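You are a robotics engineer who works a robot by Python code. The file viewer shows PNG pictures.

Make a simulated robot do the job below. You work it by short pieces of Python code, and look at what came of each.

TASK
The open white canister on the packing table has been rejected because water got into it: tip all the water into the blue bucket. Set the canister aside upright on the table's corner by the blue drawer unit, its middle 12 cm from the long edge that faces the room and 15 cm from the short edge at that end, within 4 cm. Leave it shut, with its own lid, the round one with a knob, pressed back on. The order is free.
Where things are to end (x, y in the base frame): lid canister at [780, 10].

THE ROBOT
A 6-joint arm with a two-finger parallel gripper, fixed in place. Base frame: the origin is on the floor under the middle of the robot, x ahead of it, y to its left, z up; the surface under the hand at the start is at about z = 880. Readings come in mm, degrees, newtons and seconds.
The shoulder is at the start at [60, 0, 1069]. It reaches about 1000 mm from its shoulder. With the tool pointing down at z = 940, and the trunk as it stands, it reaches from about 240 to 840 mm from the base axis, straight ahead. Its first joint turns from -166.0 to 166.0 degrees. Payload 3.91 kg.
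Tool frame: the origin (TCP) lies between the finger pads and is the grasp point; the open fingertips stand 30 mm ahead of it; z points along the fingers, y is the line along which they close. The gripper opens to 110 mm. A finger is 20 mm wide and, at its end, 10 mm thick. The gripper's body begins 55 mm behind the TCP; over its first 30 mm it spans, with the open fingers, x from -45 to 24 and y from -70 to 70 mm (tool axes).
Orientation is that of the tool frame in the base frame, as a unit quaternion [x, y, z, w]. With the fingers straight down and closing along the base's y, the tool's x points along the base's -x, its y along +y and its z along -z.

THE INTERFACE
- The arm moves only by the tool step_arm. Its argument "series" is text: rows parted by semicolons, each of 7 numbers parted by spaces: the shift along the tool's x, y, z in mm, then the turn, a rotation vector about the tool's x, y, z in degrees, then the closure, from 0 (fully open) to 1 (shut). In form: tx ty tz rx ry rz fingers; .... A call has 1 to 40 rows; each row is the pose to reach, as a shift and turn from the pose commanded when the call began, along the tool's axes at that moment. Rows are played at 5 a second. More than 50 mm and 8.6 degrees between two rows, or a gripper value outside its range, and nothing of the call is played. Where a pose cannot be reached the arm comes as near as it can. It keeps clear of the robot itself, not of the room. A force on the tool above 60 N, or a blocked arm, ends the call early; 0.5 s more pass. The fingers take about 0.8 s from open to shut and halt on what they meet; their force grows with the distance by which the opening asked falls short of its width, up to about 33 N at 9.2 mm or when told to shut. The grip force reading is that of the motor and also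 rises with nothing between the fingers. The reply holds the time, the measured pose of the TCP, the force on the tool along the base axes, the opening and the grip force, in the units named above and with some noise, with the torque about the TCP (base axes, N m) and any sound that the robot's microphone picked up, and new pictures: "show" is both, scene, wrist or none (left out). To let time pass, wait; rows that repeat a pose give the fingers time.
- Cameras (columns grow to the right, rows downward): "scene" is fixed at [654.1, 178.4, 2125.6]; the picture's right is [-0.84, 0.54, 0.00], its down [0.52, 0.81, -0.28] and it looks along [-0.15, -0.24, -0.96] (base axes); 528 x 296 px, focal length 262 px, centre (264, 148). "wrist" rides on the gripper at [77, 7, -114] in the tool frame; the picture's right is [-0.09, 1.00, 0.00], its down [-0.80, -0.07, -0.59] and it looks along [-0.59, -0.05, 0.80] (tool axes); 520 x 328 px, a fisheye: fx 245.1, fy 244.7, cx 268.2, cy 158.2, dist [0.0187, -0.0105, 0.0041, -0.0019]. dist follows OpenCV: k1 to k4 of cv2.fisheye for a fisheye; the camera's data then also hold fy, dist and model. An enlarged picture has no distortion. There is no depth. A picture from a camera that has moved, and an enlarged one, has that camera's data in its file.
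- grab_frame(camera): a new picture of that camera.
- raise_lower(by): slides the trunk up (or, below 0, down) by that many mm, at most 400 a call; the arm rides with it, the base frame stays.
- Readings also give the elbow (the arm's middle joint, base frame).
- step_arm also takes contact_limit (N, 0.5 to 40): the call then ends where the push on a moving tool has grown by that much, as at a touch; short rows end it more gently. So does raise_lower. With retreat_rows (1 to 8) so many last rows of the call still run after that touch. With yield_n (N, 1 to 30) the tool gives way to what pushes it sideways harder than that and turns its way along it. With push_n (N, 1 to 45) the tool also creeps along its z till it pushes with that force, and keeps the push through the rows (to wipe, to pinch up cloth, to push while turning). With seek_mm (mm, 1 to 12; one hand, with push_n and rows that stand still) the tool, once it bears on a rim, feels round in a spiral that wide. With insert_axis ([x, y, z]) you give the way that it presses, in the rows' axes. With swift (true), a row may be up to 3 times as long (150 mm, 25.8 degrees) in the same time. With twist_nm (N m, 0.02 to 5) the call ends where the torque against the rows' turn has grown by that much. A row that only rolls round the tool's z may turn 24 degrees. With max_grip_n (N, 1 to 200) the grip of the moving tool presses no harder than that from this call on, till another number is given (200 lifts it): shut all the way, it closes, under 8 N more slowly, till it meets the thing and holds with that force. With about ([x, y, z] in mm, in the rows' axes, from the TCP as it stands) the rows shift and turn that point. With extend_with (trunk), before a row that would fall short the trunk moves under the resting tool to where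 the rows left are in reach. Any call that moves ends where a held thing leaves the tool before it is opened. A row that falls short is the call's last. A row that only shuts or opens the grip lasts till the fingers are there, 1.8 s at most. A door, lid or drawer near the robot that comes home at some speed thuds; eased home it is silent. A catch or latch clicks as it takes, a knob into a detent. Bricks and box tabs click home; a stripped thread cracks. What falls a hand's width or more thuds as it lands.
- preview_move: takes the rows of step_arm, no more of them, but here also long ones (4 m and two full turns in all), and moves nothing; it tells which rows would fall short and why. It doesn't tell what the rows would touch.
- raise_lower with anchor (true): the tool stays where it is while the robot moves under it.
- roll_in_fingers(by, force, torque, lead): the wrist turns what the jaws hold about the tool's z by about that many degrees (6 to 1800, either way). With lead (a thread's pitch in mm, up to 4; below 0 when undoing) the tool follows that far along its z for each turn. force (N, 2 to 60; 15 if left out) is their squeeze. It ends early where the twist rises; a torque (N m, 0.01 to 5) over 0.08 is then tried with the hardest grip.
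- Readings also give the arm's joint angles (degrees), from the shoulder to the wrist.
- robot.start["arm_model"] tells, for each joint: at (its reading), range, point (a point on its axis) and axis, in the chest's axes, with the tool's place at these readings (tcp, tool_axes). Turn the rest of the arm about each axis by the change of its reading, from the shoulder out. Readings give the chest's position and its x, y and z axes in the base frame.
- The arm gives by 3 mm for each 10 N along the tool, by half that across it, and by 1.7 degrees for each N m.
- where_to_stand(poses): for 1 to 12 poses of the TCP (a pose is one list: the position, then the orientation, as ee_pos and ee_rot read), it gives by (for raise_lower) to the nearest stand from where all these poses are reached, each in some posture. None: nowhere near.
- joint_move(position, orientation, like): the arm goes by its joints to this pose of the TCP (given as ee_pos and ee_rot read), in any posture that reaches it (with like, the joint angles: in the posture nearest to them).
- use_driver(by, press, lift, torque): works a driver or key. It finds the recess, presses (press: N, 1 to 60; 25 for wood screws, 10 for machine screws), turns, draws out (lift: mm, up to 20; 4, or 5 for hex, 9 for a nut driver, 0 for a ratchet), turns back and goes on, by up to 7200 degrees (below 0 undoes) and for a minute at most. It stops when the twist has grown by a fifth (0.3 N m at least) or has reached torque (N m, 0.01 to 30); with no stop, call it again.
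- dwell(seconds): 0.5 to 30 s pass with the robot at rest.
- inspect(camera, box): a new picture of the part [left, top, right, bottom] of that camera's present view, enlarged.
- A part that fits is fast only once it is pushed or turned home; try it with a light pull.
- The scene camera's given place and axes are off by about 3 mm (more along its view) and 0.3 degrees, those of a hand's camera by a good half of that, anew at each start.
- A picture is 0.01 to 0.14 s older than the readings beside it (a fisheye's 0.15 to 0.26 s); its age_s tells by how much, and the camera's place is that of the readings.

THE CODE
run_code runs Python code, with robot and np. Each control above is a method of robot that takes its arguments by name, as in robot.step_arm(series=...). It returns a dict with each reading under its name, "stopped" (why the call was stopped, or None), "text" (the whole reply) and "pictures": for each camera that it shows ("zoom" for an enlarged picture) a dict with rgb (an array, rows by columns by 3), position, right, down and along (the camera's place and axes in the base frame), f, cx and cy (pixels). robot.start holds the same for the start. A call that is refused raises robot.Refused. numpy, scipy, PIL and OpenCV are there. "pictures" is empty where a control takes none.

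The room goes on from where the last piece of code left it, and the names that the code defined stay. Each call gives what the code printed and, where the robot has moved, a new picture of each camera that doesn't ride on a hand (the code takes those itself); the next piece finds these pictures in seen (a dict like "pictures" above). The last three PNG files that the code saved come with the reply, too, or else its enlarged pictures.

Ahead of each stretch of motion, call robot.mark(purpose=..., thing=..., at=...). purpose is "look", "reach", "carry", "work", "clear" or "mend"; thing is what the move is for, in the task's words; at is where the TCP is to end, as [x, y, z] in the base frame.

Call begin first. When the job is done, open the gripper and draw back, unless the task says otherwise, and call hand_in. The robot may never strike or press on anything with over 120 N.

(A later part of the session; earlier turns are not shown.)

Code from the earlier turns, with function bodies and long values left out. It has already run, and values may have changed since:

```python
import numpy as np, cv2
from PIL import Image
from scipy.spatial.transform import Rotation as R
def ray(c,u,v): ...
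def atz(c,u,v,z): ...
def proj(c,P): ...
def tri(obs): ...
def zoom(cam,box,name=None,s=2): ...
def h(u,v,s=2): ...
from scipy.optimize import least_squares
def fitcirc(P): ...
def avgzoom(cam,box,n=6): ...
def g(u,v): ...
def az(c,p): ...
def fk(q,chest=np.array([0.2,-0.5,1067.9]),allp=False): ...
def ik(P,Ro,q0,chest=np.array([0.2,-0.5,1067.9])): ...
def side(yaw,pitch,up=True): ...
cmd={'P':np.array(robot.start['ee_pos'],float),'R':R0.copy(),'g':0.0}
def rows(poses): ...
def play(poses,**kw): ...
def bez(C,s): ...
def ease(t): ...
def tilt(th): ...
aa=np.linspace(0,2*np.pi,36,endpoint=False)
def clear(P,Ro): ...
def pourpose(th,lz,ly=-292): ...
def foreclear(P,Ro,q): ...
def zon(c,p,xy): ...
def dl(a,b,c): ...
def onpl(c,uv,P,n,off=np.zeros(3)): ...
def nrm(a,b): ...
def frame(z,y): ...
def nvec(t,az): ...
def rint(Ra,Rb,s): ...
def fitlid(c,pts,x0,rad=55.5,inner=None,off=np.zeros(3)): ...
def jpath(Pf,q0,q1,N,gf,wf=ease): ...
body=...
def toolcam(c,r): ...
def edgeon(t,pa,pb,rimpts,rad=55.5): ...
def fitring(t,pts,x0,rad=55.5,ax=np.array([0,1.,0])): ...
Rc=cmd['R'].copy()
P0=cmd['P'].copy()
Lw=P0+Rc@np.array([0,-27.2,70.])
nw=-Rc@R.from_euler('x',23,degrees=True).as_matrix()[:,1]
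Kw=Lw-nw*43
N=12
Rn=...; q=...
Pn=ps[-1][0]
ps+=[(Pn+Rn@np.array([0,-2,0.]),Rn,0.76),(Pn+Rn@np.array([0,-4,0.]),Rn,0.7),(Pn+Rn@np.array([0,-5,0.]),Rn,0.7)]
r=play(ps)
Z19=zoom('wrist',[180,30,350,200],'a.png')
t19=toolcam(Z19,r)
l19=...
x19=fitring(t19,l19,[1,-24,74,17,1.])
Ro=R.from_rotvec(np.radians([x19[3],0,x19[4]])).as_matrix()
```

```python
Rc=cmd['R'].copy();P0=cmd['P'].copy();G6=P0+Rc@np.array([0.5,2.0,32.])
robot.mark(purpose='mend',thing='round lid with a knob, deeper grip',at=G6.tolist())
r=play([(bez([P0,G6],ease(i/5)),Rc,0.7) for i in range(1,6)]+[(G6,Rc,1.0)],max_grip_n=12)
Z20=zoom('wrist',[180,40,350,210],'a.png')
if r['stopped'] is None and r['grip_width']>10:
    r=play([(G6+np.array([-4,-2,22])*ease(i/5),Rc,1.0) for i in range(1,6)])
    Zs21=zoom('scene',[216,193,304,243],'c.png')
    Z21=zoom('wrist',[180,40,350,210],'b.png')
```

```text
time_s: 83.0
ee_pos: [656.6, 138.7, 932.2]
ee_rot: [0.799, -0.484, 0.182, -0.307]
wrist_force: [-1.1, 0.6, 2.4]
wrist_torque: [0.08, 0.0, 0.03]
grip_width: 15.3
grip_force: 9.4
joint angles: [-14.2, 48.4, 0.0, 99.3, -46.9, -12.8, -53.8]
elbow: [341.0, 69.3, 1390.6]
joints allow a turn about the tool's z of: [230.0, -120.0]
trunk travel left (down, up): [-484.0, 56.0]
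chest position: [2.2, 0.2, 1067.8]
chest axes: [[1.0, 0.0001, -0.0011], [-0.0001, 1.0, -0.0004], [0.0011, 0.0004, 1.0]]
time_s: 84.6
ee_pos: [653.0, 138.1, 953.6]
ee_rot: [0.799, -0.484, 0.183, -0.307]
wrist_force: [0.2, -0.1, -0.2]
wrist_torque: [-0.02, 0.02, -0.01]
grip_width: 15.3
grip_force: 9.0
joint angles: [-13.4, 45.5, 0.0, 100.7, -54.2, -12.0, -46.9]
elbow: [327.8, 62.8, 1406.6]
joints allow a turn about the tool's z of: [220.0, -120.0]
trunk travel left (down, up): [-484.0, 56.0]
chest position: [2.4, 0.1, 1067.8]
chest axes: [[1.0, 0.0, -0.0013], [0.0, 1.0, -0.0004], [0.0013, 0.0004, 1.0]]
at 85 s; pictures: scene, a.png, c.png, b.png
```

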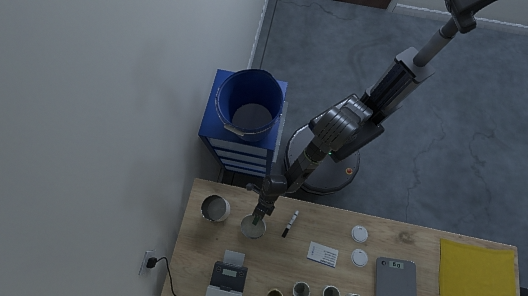

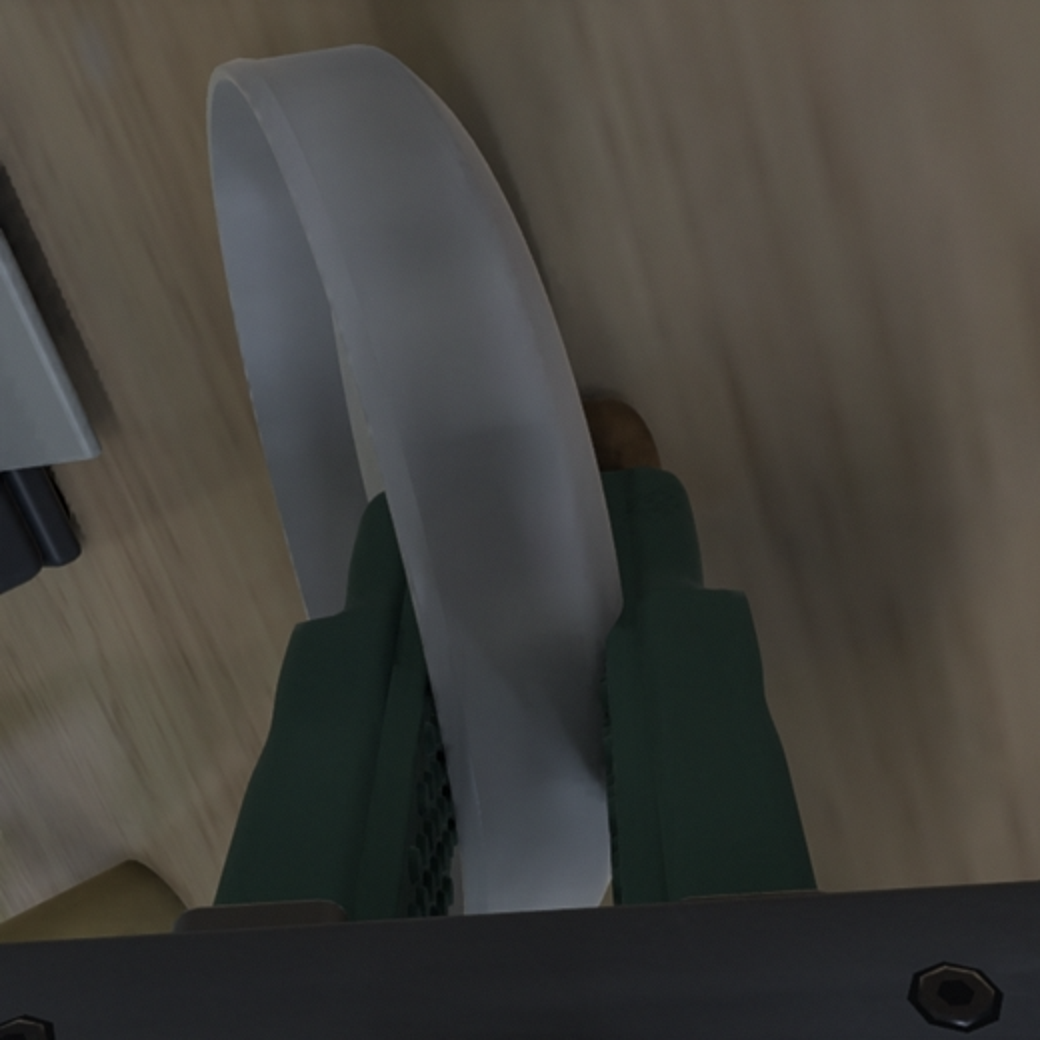

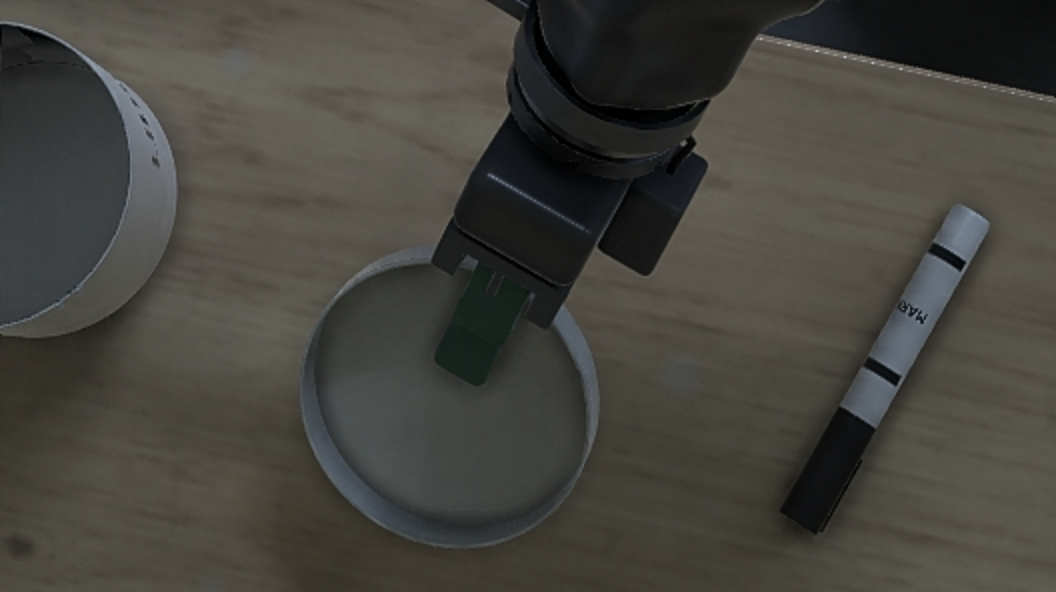

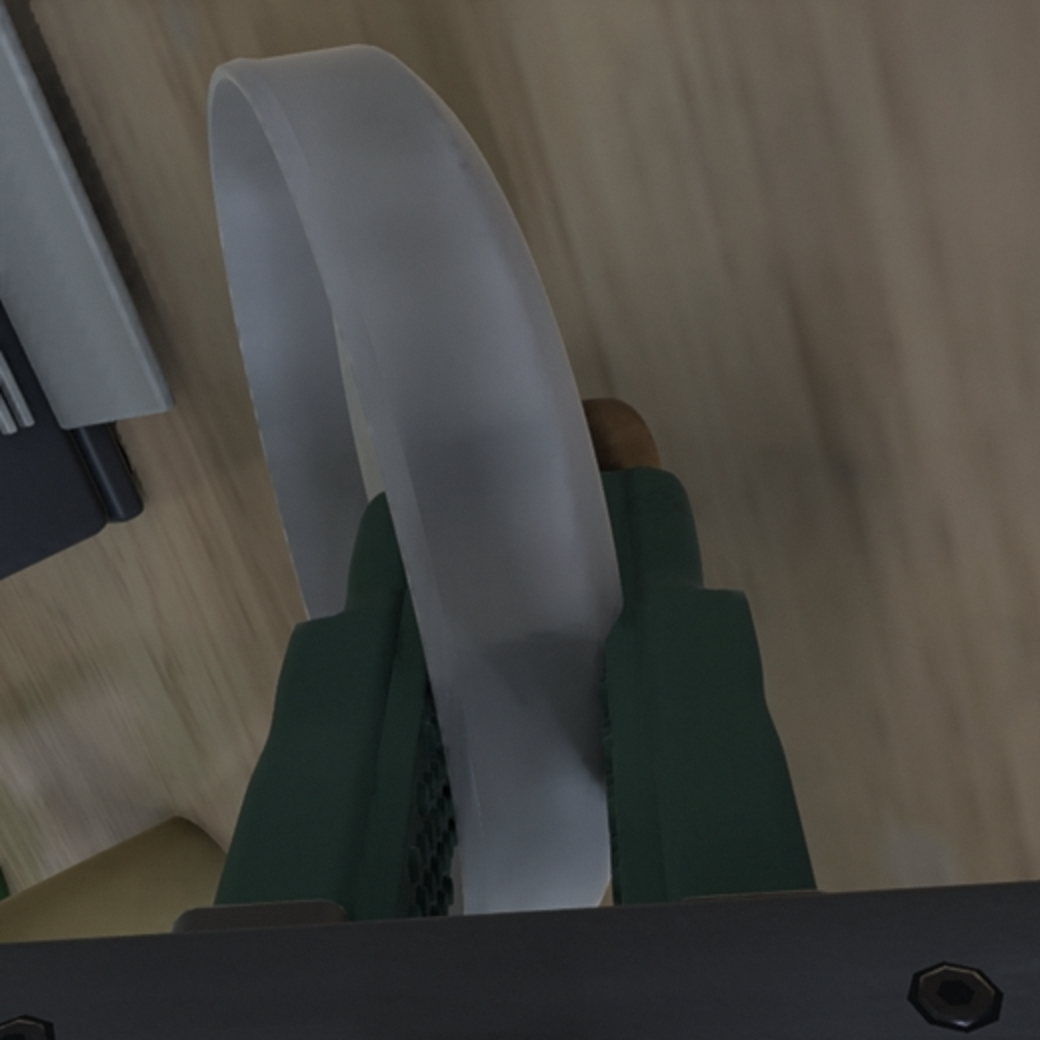

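```python
t21=toolcam(Z21,r);print(t21['position'])
l21=[(238,59),(214,74),(207,130),(217,250),(245,380),(275,500),(305,615),(275,95),(320,200),(370,350),(420,530),(462,710),(485,860)]
x21=fitring(t21,l21,[0.5,-27,37,19,1.])
tips=[atz(t21,*h(*p),30) for p in [(600,473)]];print(tips)
Lt=x21[:3]-np.array([-0.7,-1.5,0]);RLt=R.from_rotvec(np.radians([x21[3],0,x21[4]])).as_matrix()
CAN=np.array([782,8.4,1015.])
def lidpose(center,phi,head=0):
    p=np.radians(phi);RL=R.from_euler('z',head,degrees=True).as_matrix()@frame([np.cos(p),0,-np.sin(p)],[np.sin(p),0,np.cos(p)])
    Ro=RL@RLt.T;return np.array(center)-Ro@Lt,Ro
H,RH=lidpose(CAN+[4,0,32],14)
q0,_=ik(cmd['P'],cmd['R'],r['joint angles']);q1,e=ik(H,RH,[-5,50,0,95,5,-70,88]);print(H,q0,q1,e)
C=[cmd['P'],[635,130,1070],[670,70,1140],H+[-15,5,45],H]
jp=jpath(lambda s:bez(C,s),q0,q1,32,lambda t:1.0,wf=lambda t:ease((t-0.04)/0.85))
lidpts=np.array([[56*np.cos(a),y,56*np.sin(a)] for a in aa for y in (0,18)]+[[0,44,0]])@RLt.T+Lt
def cand(Q): return np.hypot(np.maximum(0,np.linalg.norm(Q[:,:2]-CAN[:2],axis=1)-54),np.maximum(0,Q[:,2]-CAN[2])).min()
for P,Ro,gc,q in jp[1::2]:
    Q=body[:-4]@Ro.T+P;L=lidpts@Ro.T+P;print(P,q,'low',round(Q[:,2].min()),round(L[:,2].min()),'can',round(cand(Q)),round(cand(L)))
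ps=[p[:3] for p in jp[:-1]]+[(H,RH,1.0)]
print(max(np.degrees(R.from_matrix(a[1].T@b[1]).magnitude()) for a,b in zip(ps[1:],ps)))
print(robot.preview_move(series=rows(ps))['text'])
```

```text
[  77.7    7.6 -116.5]
[  0.1 -25.4  31.2  21.2   0.7] [1.1 0.8 0.9 1.9 0.1 1.1 0.3 2.6 0.7 0.8 1.3 0.2 0.7]
[array([ 7.7,  8.5, 30. ])]
[ 752.     7.8 1066.8] [-13.2  45.7   0.  100.3 -55.4 -11.9 -46.2] [ -8.4  53.4   0.   89.5   9.5 -60.5  83.6] 4.3809376315681266e-13
[653.2 136.7 959.9] [-13.2  45.1   0.  100.6 -55.3 -12.  -45.9] low 952 912 can 104 64
[651.3 135.3 974. ] [-13.   43.5   0.  101.4 -53.6 -13.2 -42.6] low 962 928 can 106 62
[649.7 132.  994.8] [-12.5  41.3   0.  102.5 -50.2 -15.7 -35.8] low 976 950 can 107 59
[ 649.6  125.8 1019.4] [-11.8  39.1   0.  103.6 -45.5 -19.3 -26.4] low 994 972 can 109 53
[ 652.5  116.2 1044.8] [-10.9  37.3   0.  104.4 -39.7 -23.7 -14.7] low 1017 990 can 112 47
[ 659.   103.3 1068.1] [ -9.9  36.3   0.  104.6 -33.1 -28.6  -1.6] low 1032 1005 can 113 37
[ 669.1   87.9 1086.8] [ -9.   36.4   0.  104.1 -26.1 -33.8  12.4] low 1029 1020 can 110 29
[ 682.1   71.  1099.3] [ -8.3  37.6   0.  102.8 -19.  -39.2  26.7] low 1031 1031 can 101 27
[ 696.9   54.3 1105.1] [ -7.9  39.7   0.  100.9 -12.  -44.4  40.6] low 1039 1038 can 87 28
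[ 711.8   39.2 1104.7] [ -7.8  42.5   0.   98.5  -5.5 -49.3  53.6] low 1036 1046 can 70 31
[ 725.3   26.8 1099.5] [ -8.   45.6   0.   95.8   0.2 -53.5  65. ] low 1019 1050 can 54 35
[ 736.2   17.8 1091.3] [ -8.2  48.5   0.   93.3   4.8 -57.   74.2] low 1005 1052 can 41 37
[ 744.1   12.2 1082.3] [ -8.5  50.9   0.   91.3   8.  -59.4  80.6] low 994 1048 can 33 33
[ 748.9    9.3 1074.3] [ -8.6  52.4   0.   90.1   9.4 -60.5  83.5] low 986 1041 can 28 26
[ 751.3    8.1 1068.8] [ -8.5  53.1   0.   89.6   9.5 -60.5  83.6] low 981 1036 can 25 21
[ 752.     7.8 1066.8] [ -8.4  53.4   0.   89.5   9.5 -60.5  83.6] low 979 1033 can 25 19
10.780727720842885
would fall short: row 25, 26, 27, 28, 29, 30, 31, 32 (row 25: joint 4 at its end (1 is at the shoulder); short by 3.0 mm and 144.0 degrees; another posture of the arm reaches the last pose; with extend_with the robot looks for a place from which the rows are in reach)
at 85 s; pictures: scene
```

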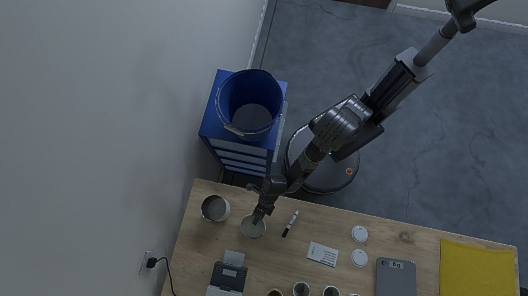

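```python
def rows(poses):
    out=[];prev=np.zeros(3)
    for P,Ro,gc in poses:
        t=cmd['R'].T@(np.array(P)-cmd['P']);rv=np.degrees(R.from_matrix(cmd['R'].T@Ro).as_rotvec());n=np.linalg.norm(rv)
        if n>90:
            alt=rv/n*(n-360)
            if np.linalg.norm(alt-prev)<np.linalg.norm(rv-prev): rv=alt
        prev=rv
        out.append(' '.join('%.2f'%v for v in np.r_[t,rv])+' %.3f'%gc)
    return '; '.join(out)
def trap(t,a=0.22):
    t=np.clip(t,0,1);v=1/(1-a)
    return v*t*t/(2*a) if t<a else (1-v*(1-t)**2/(2*a) if t>1-a else v*(t-a/2))
jp=jpath(lambda s:bez(C,s),q0,q1,38,lambda t:1.0,wf=lambda t:trap((t-0.04)/0.86))
ps=[p[:3] for p in jp[:-1]]+[(H,RH,1.0)]
mx=max(np.degrees(R.from_matrix(a[1].T@b[1]).magnitude()) for a,b in zip(ps[1:],ps));mc=min(cand(lidpts@p[1].T+p[0]) for p in ps);print(mx,mc)
pv=robot.preview_move(series=rows(ps))['text'];print(pv)
if 'every row' in pv and mx<8.5 and mc>15:
    robot.mark(purpose='mend',thing='round lid with a knob, turned over and brought to the canister',at=H.tolist())
    r=play(ps)
    W22=robot.grab_frame(camera='wrist')['pictures']['wrist']
    Image.fromarray(W22['rgb']).resize((1040,656),Image.LANCZOS).save('c.png')
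    Zs22=zoom('scene',[174,186,262,236],'b.png')
    Z22=zoom('wrist',[150,35,325,210],'a.png')
```

```text
7.978680150991972 18.955101134660563
every row is in reach
time_s: 92.3
ee_pos: [751.4, 6.2, 1067.4]
ee_rot: [0.463, 0.471, 0.529, 0.533]
wrist_force: [0.2, 0.4, -1.3]
wrist_torque: [0.01, 0.0, -0.02]
grip_width: 15.2
grip_force: 9.7
joint angles: [-8.3, 53.3, 0.0, 90.0, 9.0, -61.2, 83.7]
elbow: [371.6, 41.7, 1367.0]
joints allow a turn about the tool's z of: [80.0, -250.0]
trunk travel left (down, up): [-484.0, 56.0]
chest position: [2.0, 0.5, 1068.3]
chest axes: [[1.0, 0.0, -0.0017], [0.0, 1.0, -0.0002], [0.0017, 0.0002, 1.0]]
at 92 s; pictures: scene, c.png, b.png, a.png
```

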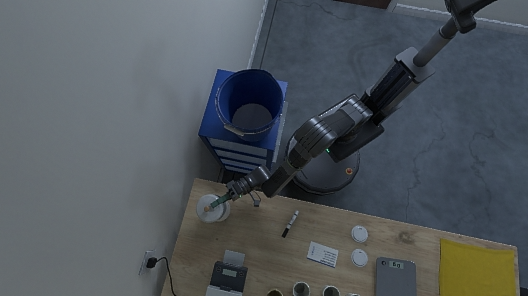

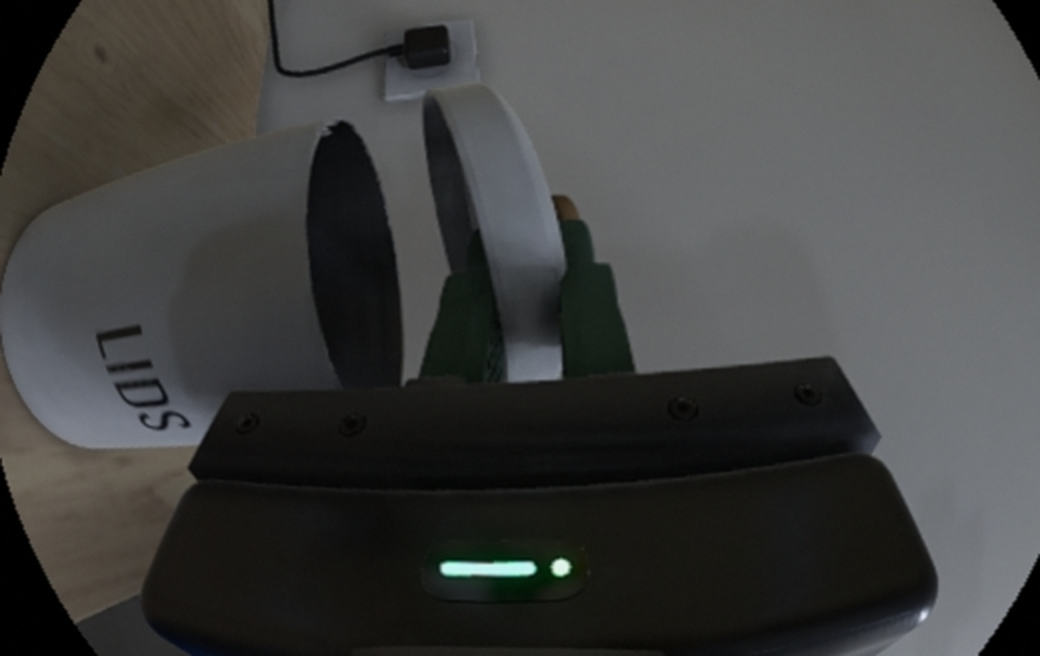

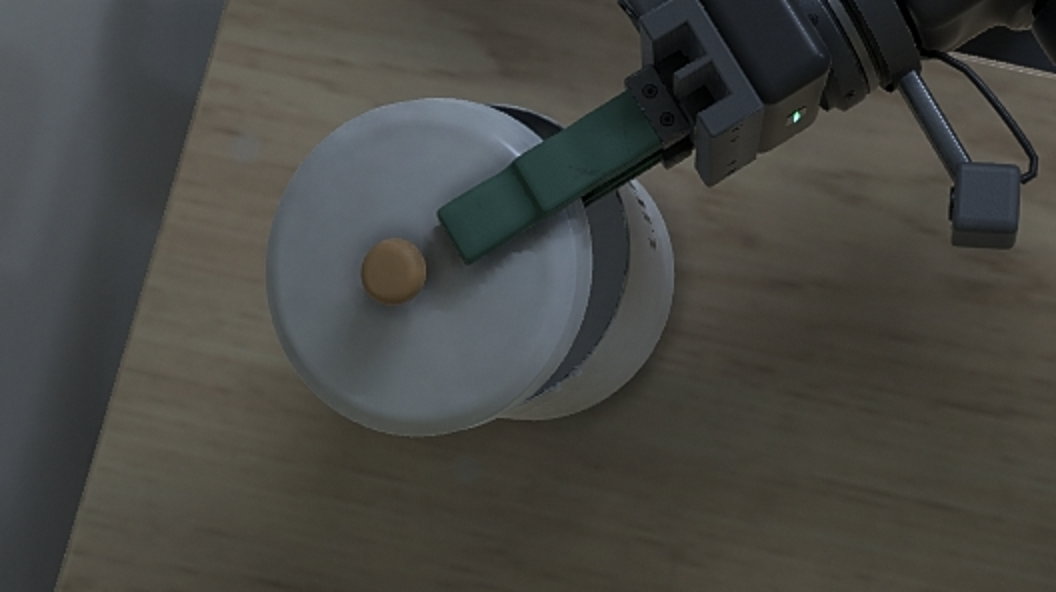

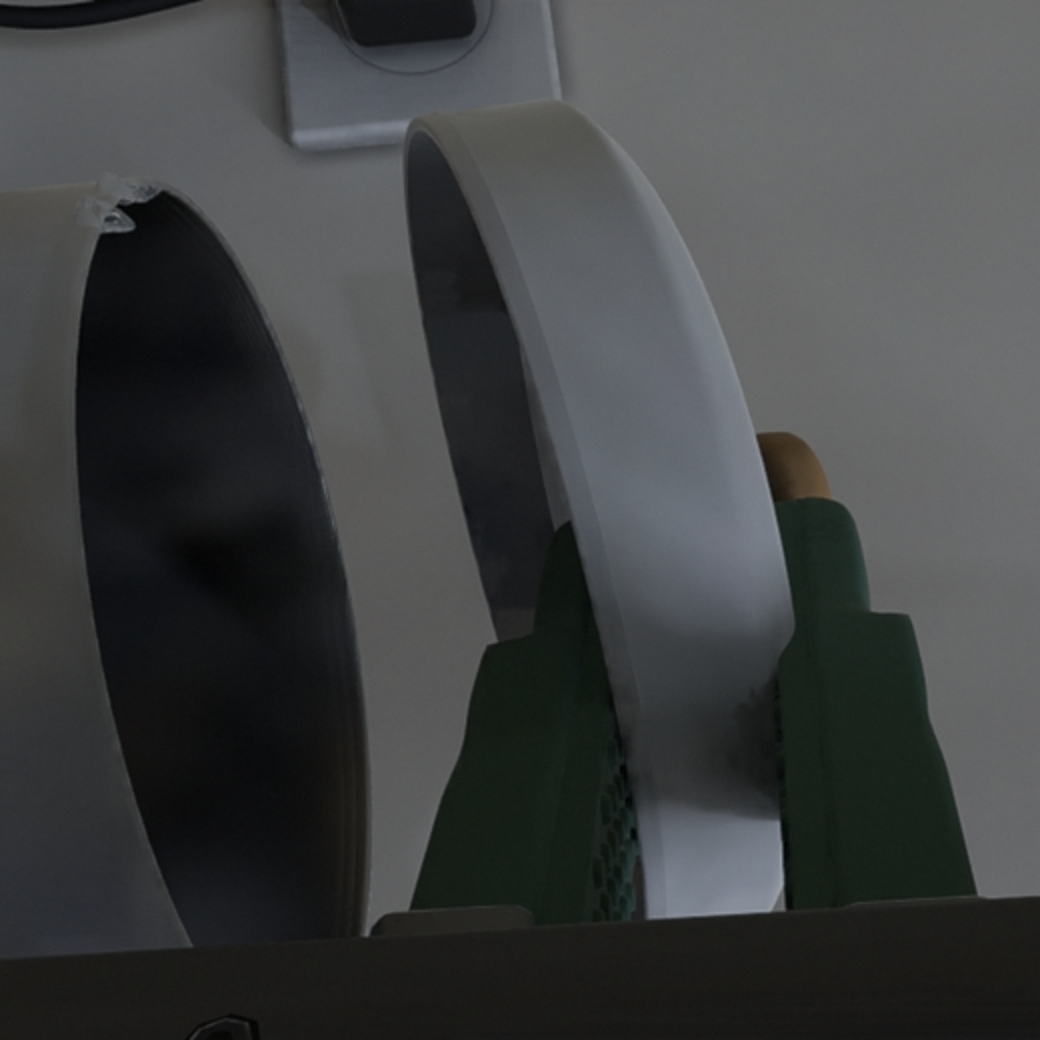

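```python
def sdist(c,pts3,uvs):
    q=proj(c,pts3).astype(np.float32);hull=cv2.convexHull(q)
    return np.array([cv2.pointPolygonTest(hull,tuple(map(float,h(*u))),True) for u in uvs])
a2=np.linspace(0,2*np.pi,360,endpoint=False)
def ring(P,n,rad,hh=0):
    F=frame(n,[0,1,0]);return np.c_[rad*np.cos(a2),rad*np.sin(a2),hh+0*a2]@F.T+P
c22=[(160,182),(205,220),(265,310),(315,445),(350,595),(372,790),(368,930),(190,944),(135,800),(95,630),(75,440),(82,295)]
l22=[(425,114),(408,130),(403,180),(413,280),(435,400),(465,520),(495,635),(458,133),(500,220),(550,370),(600,545),(642,720),(667,880)]
ls22=[(266,270),(285,180),(340,125),(435,97),(490,106),(592,260),(572,340),(520,403),(420,437),(340,412),(285,345)]
up=np.array([0,0,1.])
s=least_squares(lambda x:sdist(Z22,ring(x+CAN,up,53.4),c22),[.1,.1,.1],diff_step=None,jac='3-point',x_scale=1,method='trf',max_nfev=50) if False else None
def gn(f,x0,eps,it=15):
    x=np.array(x0,float)
    for _ in range(it):
        J=np.array([(f(x+e)-f(x-e))/(2*e.sum()) for e in np.diag(eps)]).T;x=x-np.linalg.lstsq(J,f(x),rcond=None)[0]
    return x,f(x)
xc,e=gn(lambda x:sdist(Z22,ring(x,up,53.4),c22),CAN,[.2]*3);print('can (wrist)',xc,e)
xl,e=gn(lambda x:sdist(Z22,ring(x[:3],nrm(*x[3:]),55.5,0.7),l22),[786,8,1047,.25,0],[.2,.2,.2,.003,.003]);print('lid (wrist)',xl[:3],np.degrees(np.arctan(xl[3:])),e,'rel',xl[:3]-xc)
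CS=np.array([790.4,5.9,1014.5])
def lidsil(P,n): return np.r_[ring(P,n,55.5,0.7),ring(P,n,55.3,16.2),ring(P,n,50,21.5)]
nl=nrm(*xl[3:]);dz=xl[2]-xc[2]
xs,e=gn(lambda x:sdist(Zs22,lidsil(CS+[x[0],x[1],dz],nl),ls22),[4,0],[.2,.2]);print('rel (scene)',xs,e)
print('knob (scene)',atz(Zs22,*h(393.5,271),CS[2]+dz+38.5*nl[2])-38.5*nl-CS)
```

```text
can (wrist) [ 782.6    4.6 1011.3] [-1.   1.6 -0.5 -0.3  0.1  0.5  0.  -0.5 -0.   0.2  0.5  0.3]
lid (wrist) [ 786.3    6.3 1043.7] [13.7  0.3] [ 1.8 -0.5 -1.3 -0.9 -0.3  1.   0.5 -2.8 -1.6  1.   1.5  0.3 -0.7] rel [ 3.7  1.7 32.5]
rel (scene) [ 8.4 -0.8] [ 0.6 -1.4  0.7  0.6  0.9  0.4  1.   0.3 -0.6  0.5  1.8]
knob (scene) [ 7.9 -0.3 32.5]
at 92 s; pictures: none, as the robot has not moved
```

```python
P0=cmd['P'].copy();Rc=cmd['R'].copy();D=P0+[-4.2,0.5,-25.5]
robot.mark(purpose='carry',thing='round lid with a knob',at=D.tolist())
r=play([(bez([P0,D],ease(i/8)),Rc,1.0) for i in range(1,9)],contact_limit=2.5)
Zs23=zoom('scene',[174,186,262,236],'b.png')
Z23=zoom('wrist',[150,35,325,210],'a.png')
```

```text
time_s: 94.2
ee_pos: [747.4, 7.3, 1040.9]
ee_rot: [0.463, 0.471, 0.529, 0.533]
wrist_force: [0.3, -0.2, -0.5]
wrist_torque: [0.01, 0.01, -0.02]
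grip_width: 15.2
grip_force: 9.7
joint angles: [-8.4, 56.3, 0.0, 90.3, 8.9, -64.5, 84.3]
elbow: [386.2, 49.6, 1348.5]
joints allow a turn about the tool's z of: [80.0, -250.0]
trunk travel left (down, up): [-484.0, 56.0]
chest position: [2.0, 0.5, 1068.3]
chest axes: [[1.0, 0.0, -0.0017], [0.0, 1.0, -0.0002], [0.0017, 0.0002, 1.0]]
at 94 s; pictures: scene, b.png, a.png
```

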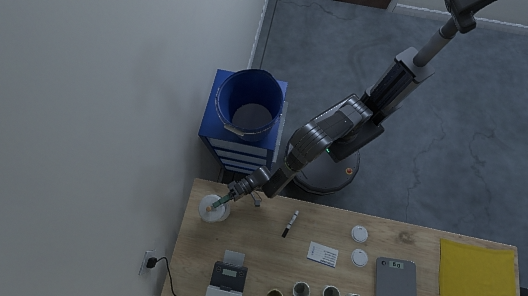

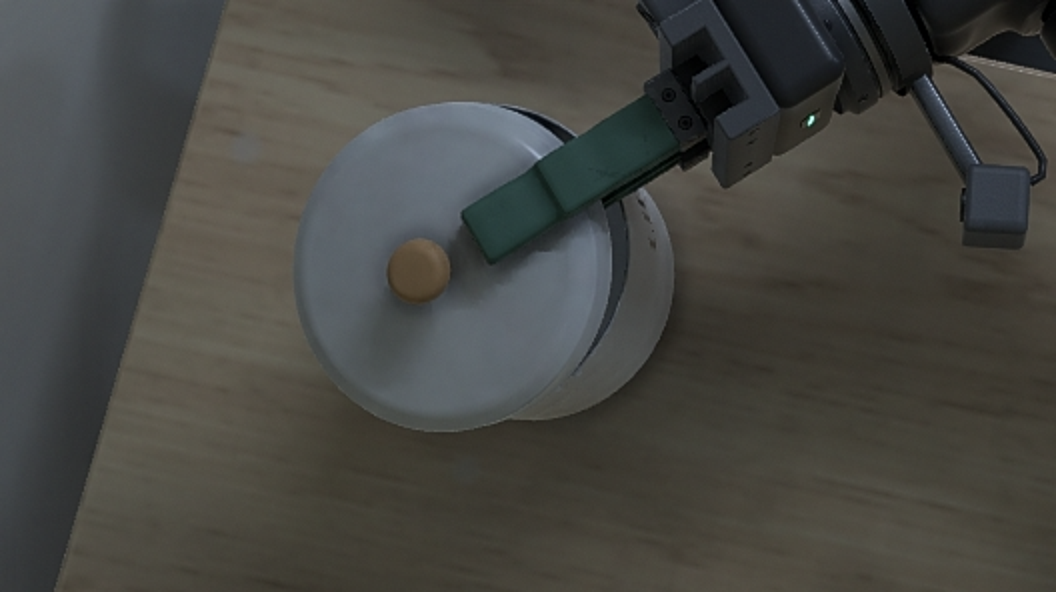

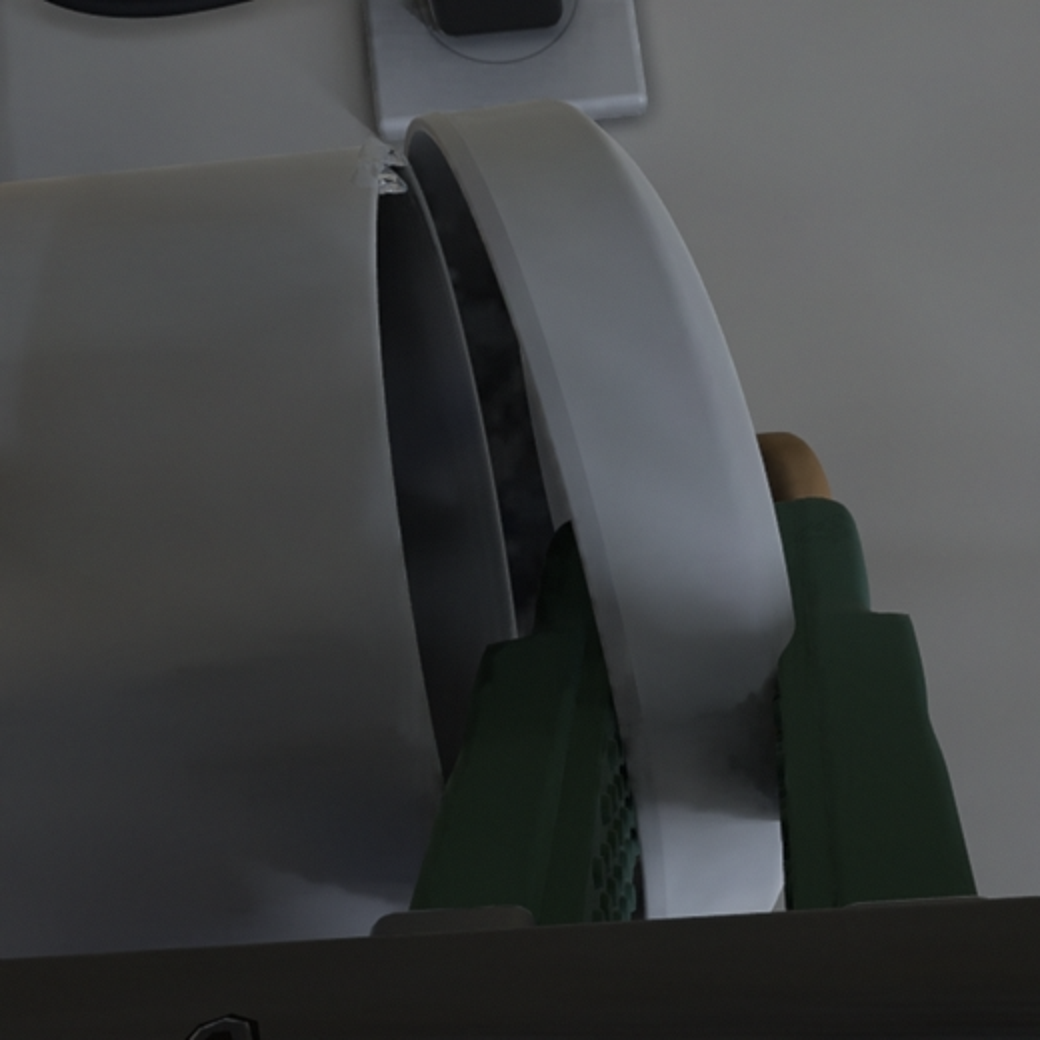

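```python
P0=cmd['P'].copy();Rc=cmd['R'].copy();piv=P0+[92,0,-33];Ry=R.from_euler('y',3,degrees=True).as_matrix()
P1=piv+Ry@(P0-piv)+[-1,0,0];R6=Ry@Rc;print(P1-P0)
robot.mark(purpose='clear',thing='round lid with a knob',at=(P1+[-70,0,-8]).tolist())
r=play([(P1,R6,1.0),(P1,R6,1.0),(P1,R6,0.78)])
Zs24=zoom('scene',[174,186,262,236],'b.png')
Z24=zoom('wrist',[150,35,325,210],'a.png')
```

```text
[0.9 0.  4.8]
time_s: 95.0
ee_pos: [747.2, 8.6, 1045.5]
ee_rot: [0.479, 0.484, 0.512, 0.523]
wrist_force: [0.4, 1.0, -0.5]
mean force: [-0.26, 0.12, -0.84]
wrist_torque: [0.0, -0.02, 0.03]
grip_width: 24.1
grip_force: 0.3
joint angles: [-8.7, 54.2, 0.0, 90.6, 10.3, -59.4, 83.3]
elbow: [375.8, 49.1, 1359.8]
joints allow a turn about the tool's z of: [80.0, -250.0]
trunk travel left (down, up): [-484.0, 56.0]
chest position: [1.9, 0.5, 1068.3]
chest axes: [[1.0, 0.0, -0.0016], [0.0, 1.0, -0.0002], [0.0016, 0.0002, 1.0]]
at 95 s; pictures: scene, b.png, a.png
```

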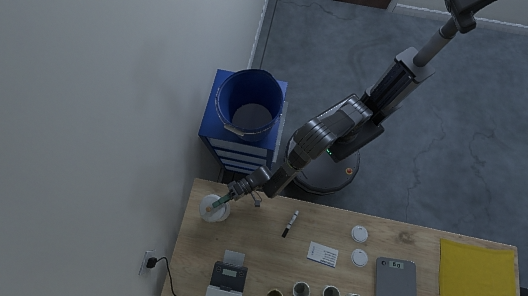

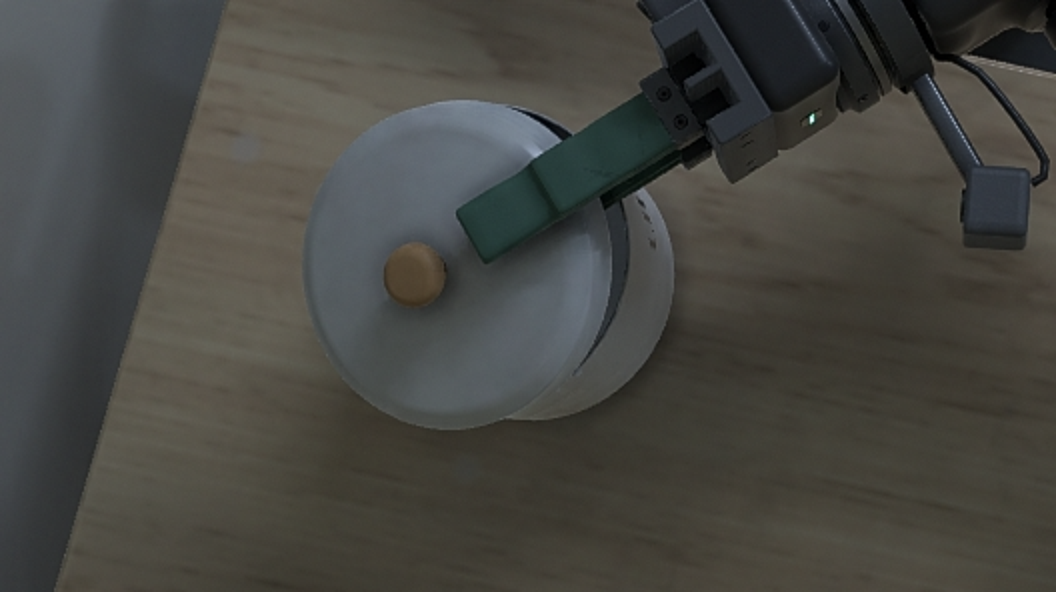

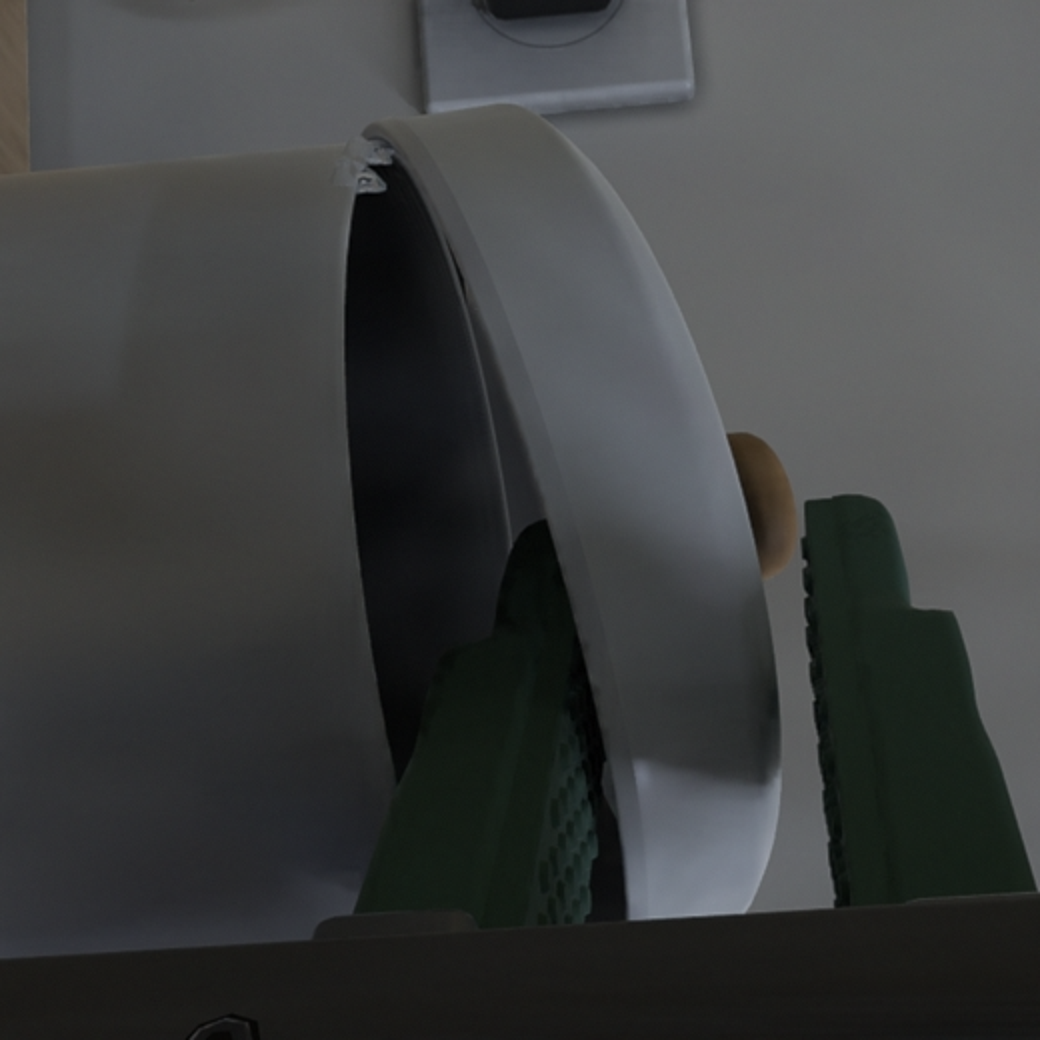

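```python
P0=cmd['P'].copy()
ps=[(P0+np.array([-64*trap(i/16),0,-5.5*min(1,64*trap(i/16)/48)]),R6,0.78) for i in range(1,17)]
r=play(ps,contact_limit=3)
robot.grab_frame(camera='wrist')
Zs25=zoom('scene',[174,186,262,236],'b.png')
Z25=zoom('wrist',[150,5,325,180],'a.png')
```

```text
time_s: 98.5
ee_pos: [683.4, 7.7, 1041.1]
ee_rot: [0.479, 0.484, 0.512, 0.523]
wrist_force: [0.6, 0.1, -0.5]
wrist_torque: [-0.04, 0.02, 0.0]
grip_width: 24.0
grip_force: 0.1
joint angles: [-10.0, 51.5, 0.0, 101.7, 11.0, -67.8, 84.3]
elbow: [359.0, 50.5, 1374.9]
joints allow a turn about the tool's z of: [80.0, -250.0]
trunk travel left (down, up): [-484.0, 56.0]
chest position: [1.6, 0.5, 1068.3]
chest axes: [[1.0, 0.0, -0.0013], [0.0, 1.0, -0.0002], [0.0013, 0.0002, 1.0]]
at 98 s; pictures: scene, b.png, a.png
```

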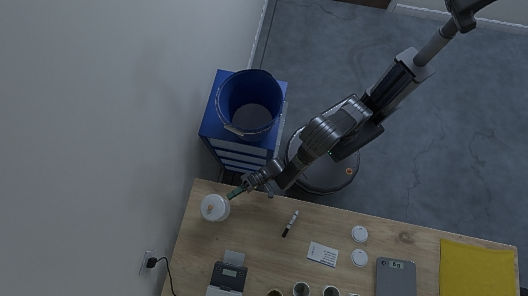

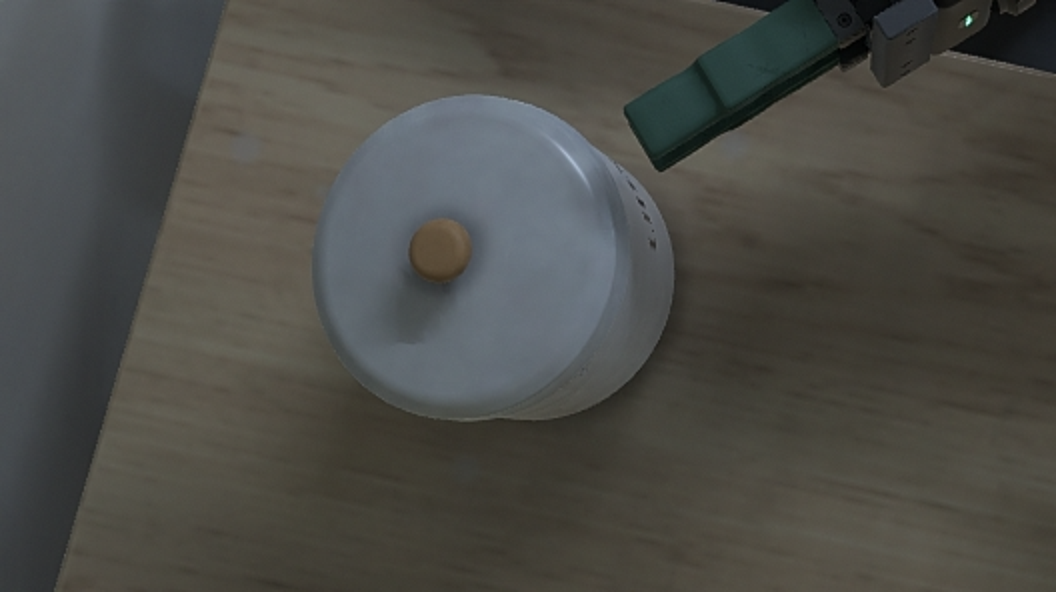

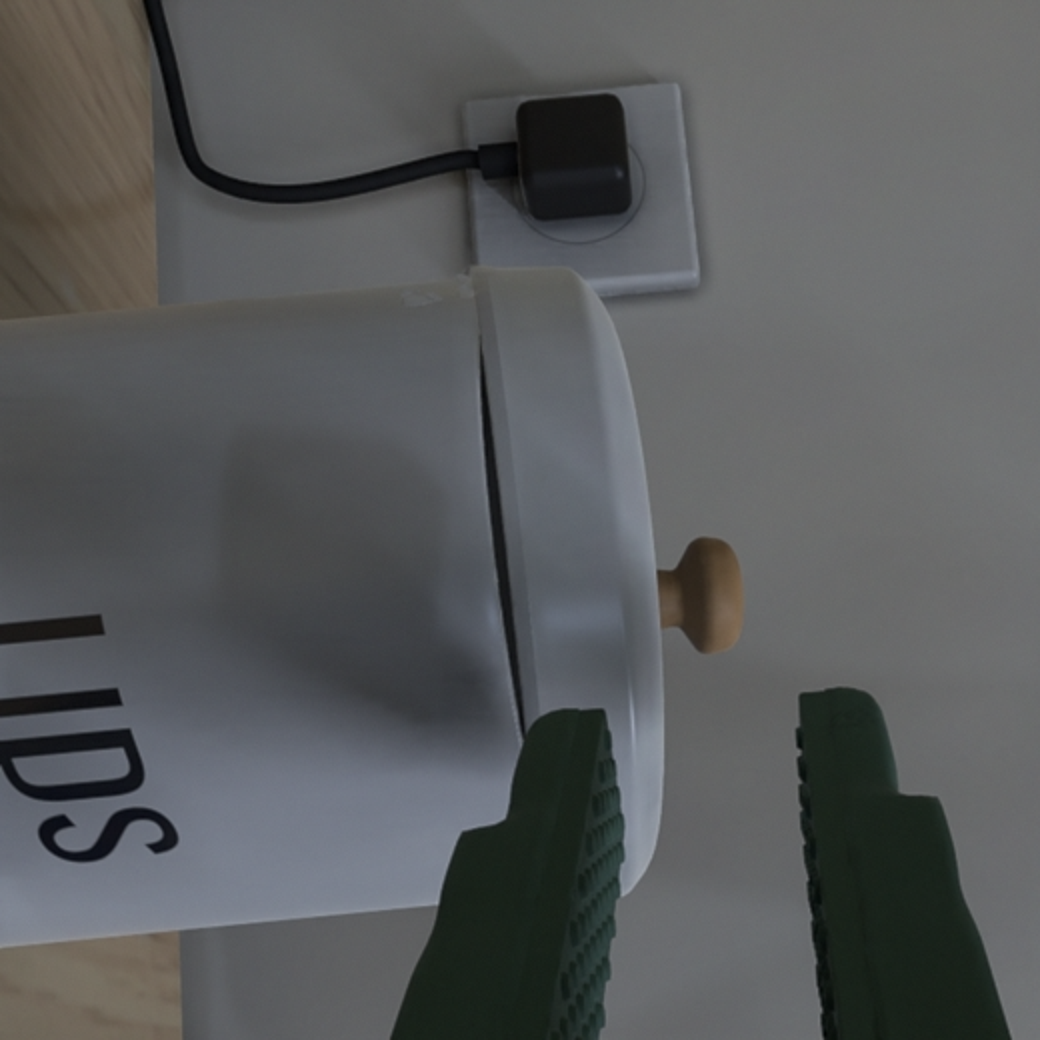

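```python
wall25=[(0,320),(200,302),(400,284),(0,947),(200,928),(420,907)]
rim25=[(481,420),(490,520),(503,620),(519,710)]
def cansil(x): return np.r_[ring(x,up,53.4),ring(x,up,53.4,-130)]
xc,e=gn(lambda x:np.r_[sdist(Z25,cansil(x),wall25),sdist(Z25,ring(x,up,53.4),rim25)],CAN,[.2]*3);print('can (wrist)',xc,e)
ls25=[(312,265),(330,185),(390,120),(475,94),(550,113),(345,355),(400,405),(470,422)]
lw25=[(520,267),(565,267),(600,298),(625,895),(650,864)]
lr25=[(473,270),(480,330),(490,420),(502,520),(514,620),(523,710)]
def lidres(x):
    n=nrm(*x[3:]);d=x[:3]
    return np.r_[sdist(Zs25,lidsil(CS+d,n),ls25),0.5*sdist(Z25,lidsil(xc+d,n),lw25),0.5*sdist(Z25,lidsil(xc+d,n),lr25),
       2*(proj(Zs25,CS+d+38.5*n)[0]-h(440.5,250.5)),proj(Z25,xc+d+38.5*n)[0]-h(711,595)]
xl,e=gn(lidres,[2,0,-5,.1,0],[.2,.2,.2,.003,.003]);print(xl[:3],np.degrees(np.arctan(xl[3:])),e)
nl=nrm(*xl[3:]);print('knob',CAN+xl[:3]+38.5*nl)
```

```text
can (wrist) [ 781.     5.2 1012.9] [-0.5  0.   0.5  0.7 -0.  -0.7 -0.2 -0.2 -0.1  0.5]
[ 0.6 -0.8 -6.2] [ 7.1 -4.2] [ 0.6 -0.3  0.6  0.6  0.9  3.6  1.6 -0.8  0.2  0.3  0.4  0.2  0.9 -0.3  0.3  0.5  0.8  1.   0.6  1.5 -0.8  0.3 -0.2]
knob [ 787.3    4.8 1046.9]
at 98 s; pictures: none, as the robot has not moved
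```

```python
KN=CAN+xl[:3]+38.5*nl
R7=frame(-nl,[1,0,0]);print(R7[:,0]);A7=KN+nl*58
q0,_=ik(cmd['P'],cmd['R'],r['joint angles']);q1,e=ik(A7,R7,[-5,62,0,22,0,100,90]);print(q0,q1,e)
C=[cmd['P'],[675,8,1110],[780,4,1140],A7]
jp=jpath(lambda s:bez(C,s),q0,q1,26,lambda t:0.78-0.13*ease(t),wf=lambda t:trap((t-0.03)/0.95,0.3))
for P,Ro,gc,q in jp[1::2]:
    Q=body@Ro.T+P;print(P,q,round(np.hypot(np.maximum(0,np.linalg.norm(Q[:,:2]-CAN[:2],axis=1)-57),np.maximum(0,Q[:,2]-1040)).min()))
ps=[p[:3] for p in jp[:-1]]+[(A7,R7,0.65)]
mx=max(np.degrees(R.from_matrix(a[1].T@b[1]).magnitude()) for a,b in zip(ps[1:],ps));print(mx)
print(robot.preview_move(series=rows(ps))['text'])
```

```text
[0.  1.  0.1]
[ -9.9  51.6   0.  101.3  10.5 -67.5  84.6] [ -3.8  74.    0.   -4.3   5.3 117.   95.7] 2.848977158843331e-13
[ 684.3    8.3 1044. ] [ -9.8  50.9   0.  101.4  10.5 -66.5  84.6] 9
[ 684.1    8.2 1053.4] [ -9.6  47.7   0.  101.8  10.3 -60.1  85. ] 11
[ 686.5    8.  1066.5] [ -9.   42.9   0.  101.2  10.  -47.9  85.8] 13
[ 693.3    7.6 1081.3] [ -8.   37.8   0.   98.    9.4 -30.   86.8] 12
[ 705.2    7.  1095.5] [-6.8 34.7  0.  91.4  8.8 -8.7 88.1] 15
[ 721.4    6.1 1107.3] [-5.6 34.7  0.  81.8  8.2 12.7 89.4] 23
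[ 739.9    5.1 1115.4] [-4.6 37.8  0.  69.7  7.6 34.  90.7] 31
[ 757.9    4.  1119.1] [-4.  43.5  0.  55.3  7.  55.3 92. ] 37
[ 773.2    2.9 1118.7] [-3.7 51.4  0.  38.7  6.4 76.7 93.2] 41
[ 784.1    2.  1115.3] [-3.6 60.2  0.  21.7  5.9 95.3 94.4] 43
[ 790.6    1.2 1110.4] [ -3.7  67.8   0.    7.5   5.5 108.2  95.1] 37
[ 793.6    0.7 1106.1] [ -3.8  72.7   0.   -1.9   5.3 115.4  95.6] 32
[ 794.4    0.6 1104.3] [ -3.8  74.    0.   -4.3   5.3 117.   95.7] 30
6.396083309509132
every row is in reach
at 98 s; pictures: scene
```

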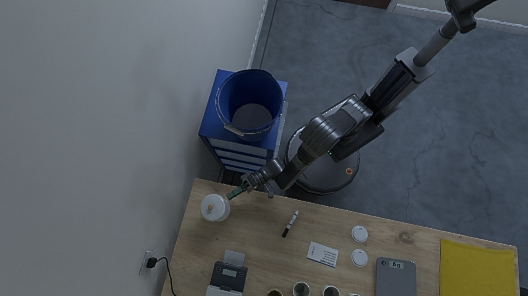

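```python
RV=frame([0,0,-1],[1,0,0]);A7=np.array([789,4,1098.])
q1,e=ik(A7,RV,[-5,58,0,30,0,90,95]);print(q1,e)
C=[cmd['P'],[662,8,1115],[775,5,1140],A7]
jp=jpath(lambda s:bez(C,s),q0,q1,24,lambda t:0.78-0.13*ease(t),wf=lambda t:trap((t-0.03)/0.95,0.3))
ps=[p[:3] for p in jp[:-1]]+[(A7,RV,0.65)]
pv=robot.preview_move(series=rows(ps))['text'];print(pv)
if 'every row' in pv:
    robot.mark(purpose='reach',thing='round lid with a knob',at=(KN+nl*18.5).tolist())
    r=play(ps)
    W26=robot.grab_frame(camera='wrist')['pictures']['wrist']
    Z26=zoom('wrist',[175,15,355,195],'a.png')
```

```text
[-5.4 63.4  0.  19.   0.  97.6 95.4] 5.826658073597776e-13
every row is in reach
time_s: 103.6
ee_pos: [787.2, 3.1, 1098.8]
ee_rot: [0.707, 0.707, 0.001, 0.0]
wrist_force: [0.7, 0.0, 0.7]
wrist_torque: [0.01, -0.01, 0.01]
grip_width: 37.6
grip_force: 0.1
joint angles: [-5.3, 62.5, 0.0, 20.8, 0.1, 96.5, 95.4]
elbow: [417.6, 33.8, 1312.0]
joints allow a turn about the tool's z of: [70.0, -260.0]
trunk travel left (down, up): [-484.0, 56.0]
chest position: [2.5, 0.4, 1068.3]
chest axes: [[1.0, 0.0, -0.0021], [0.0, 1.0, -0.0001], [0.0021, 0.0001, 1.0]]
at 104 s; pictures: scene, a.png
```

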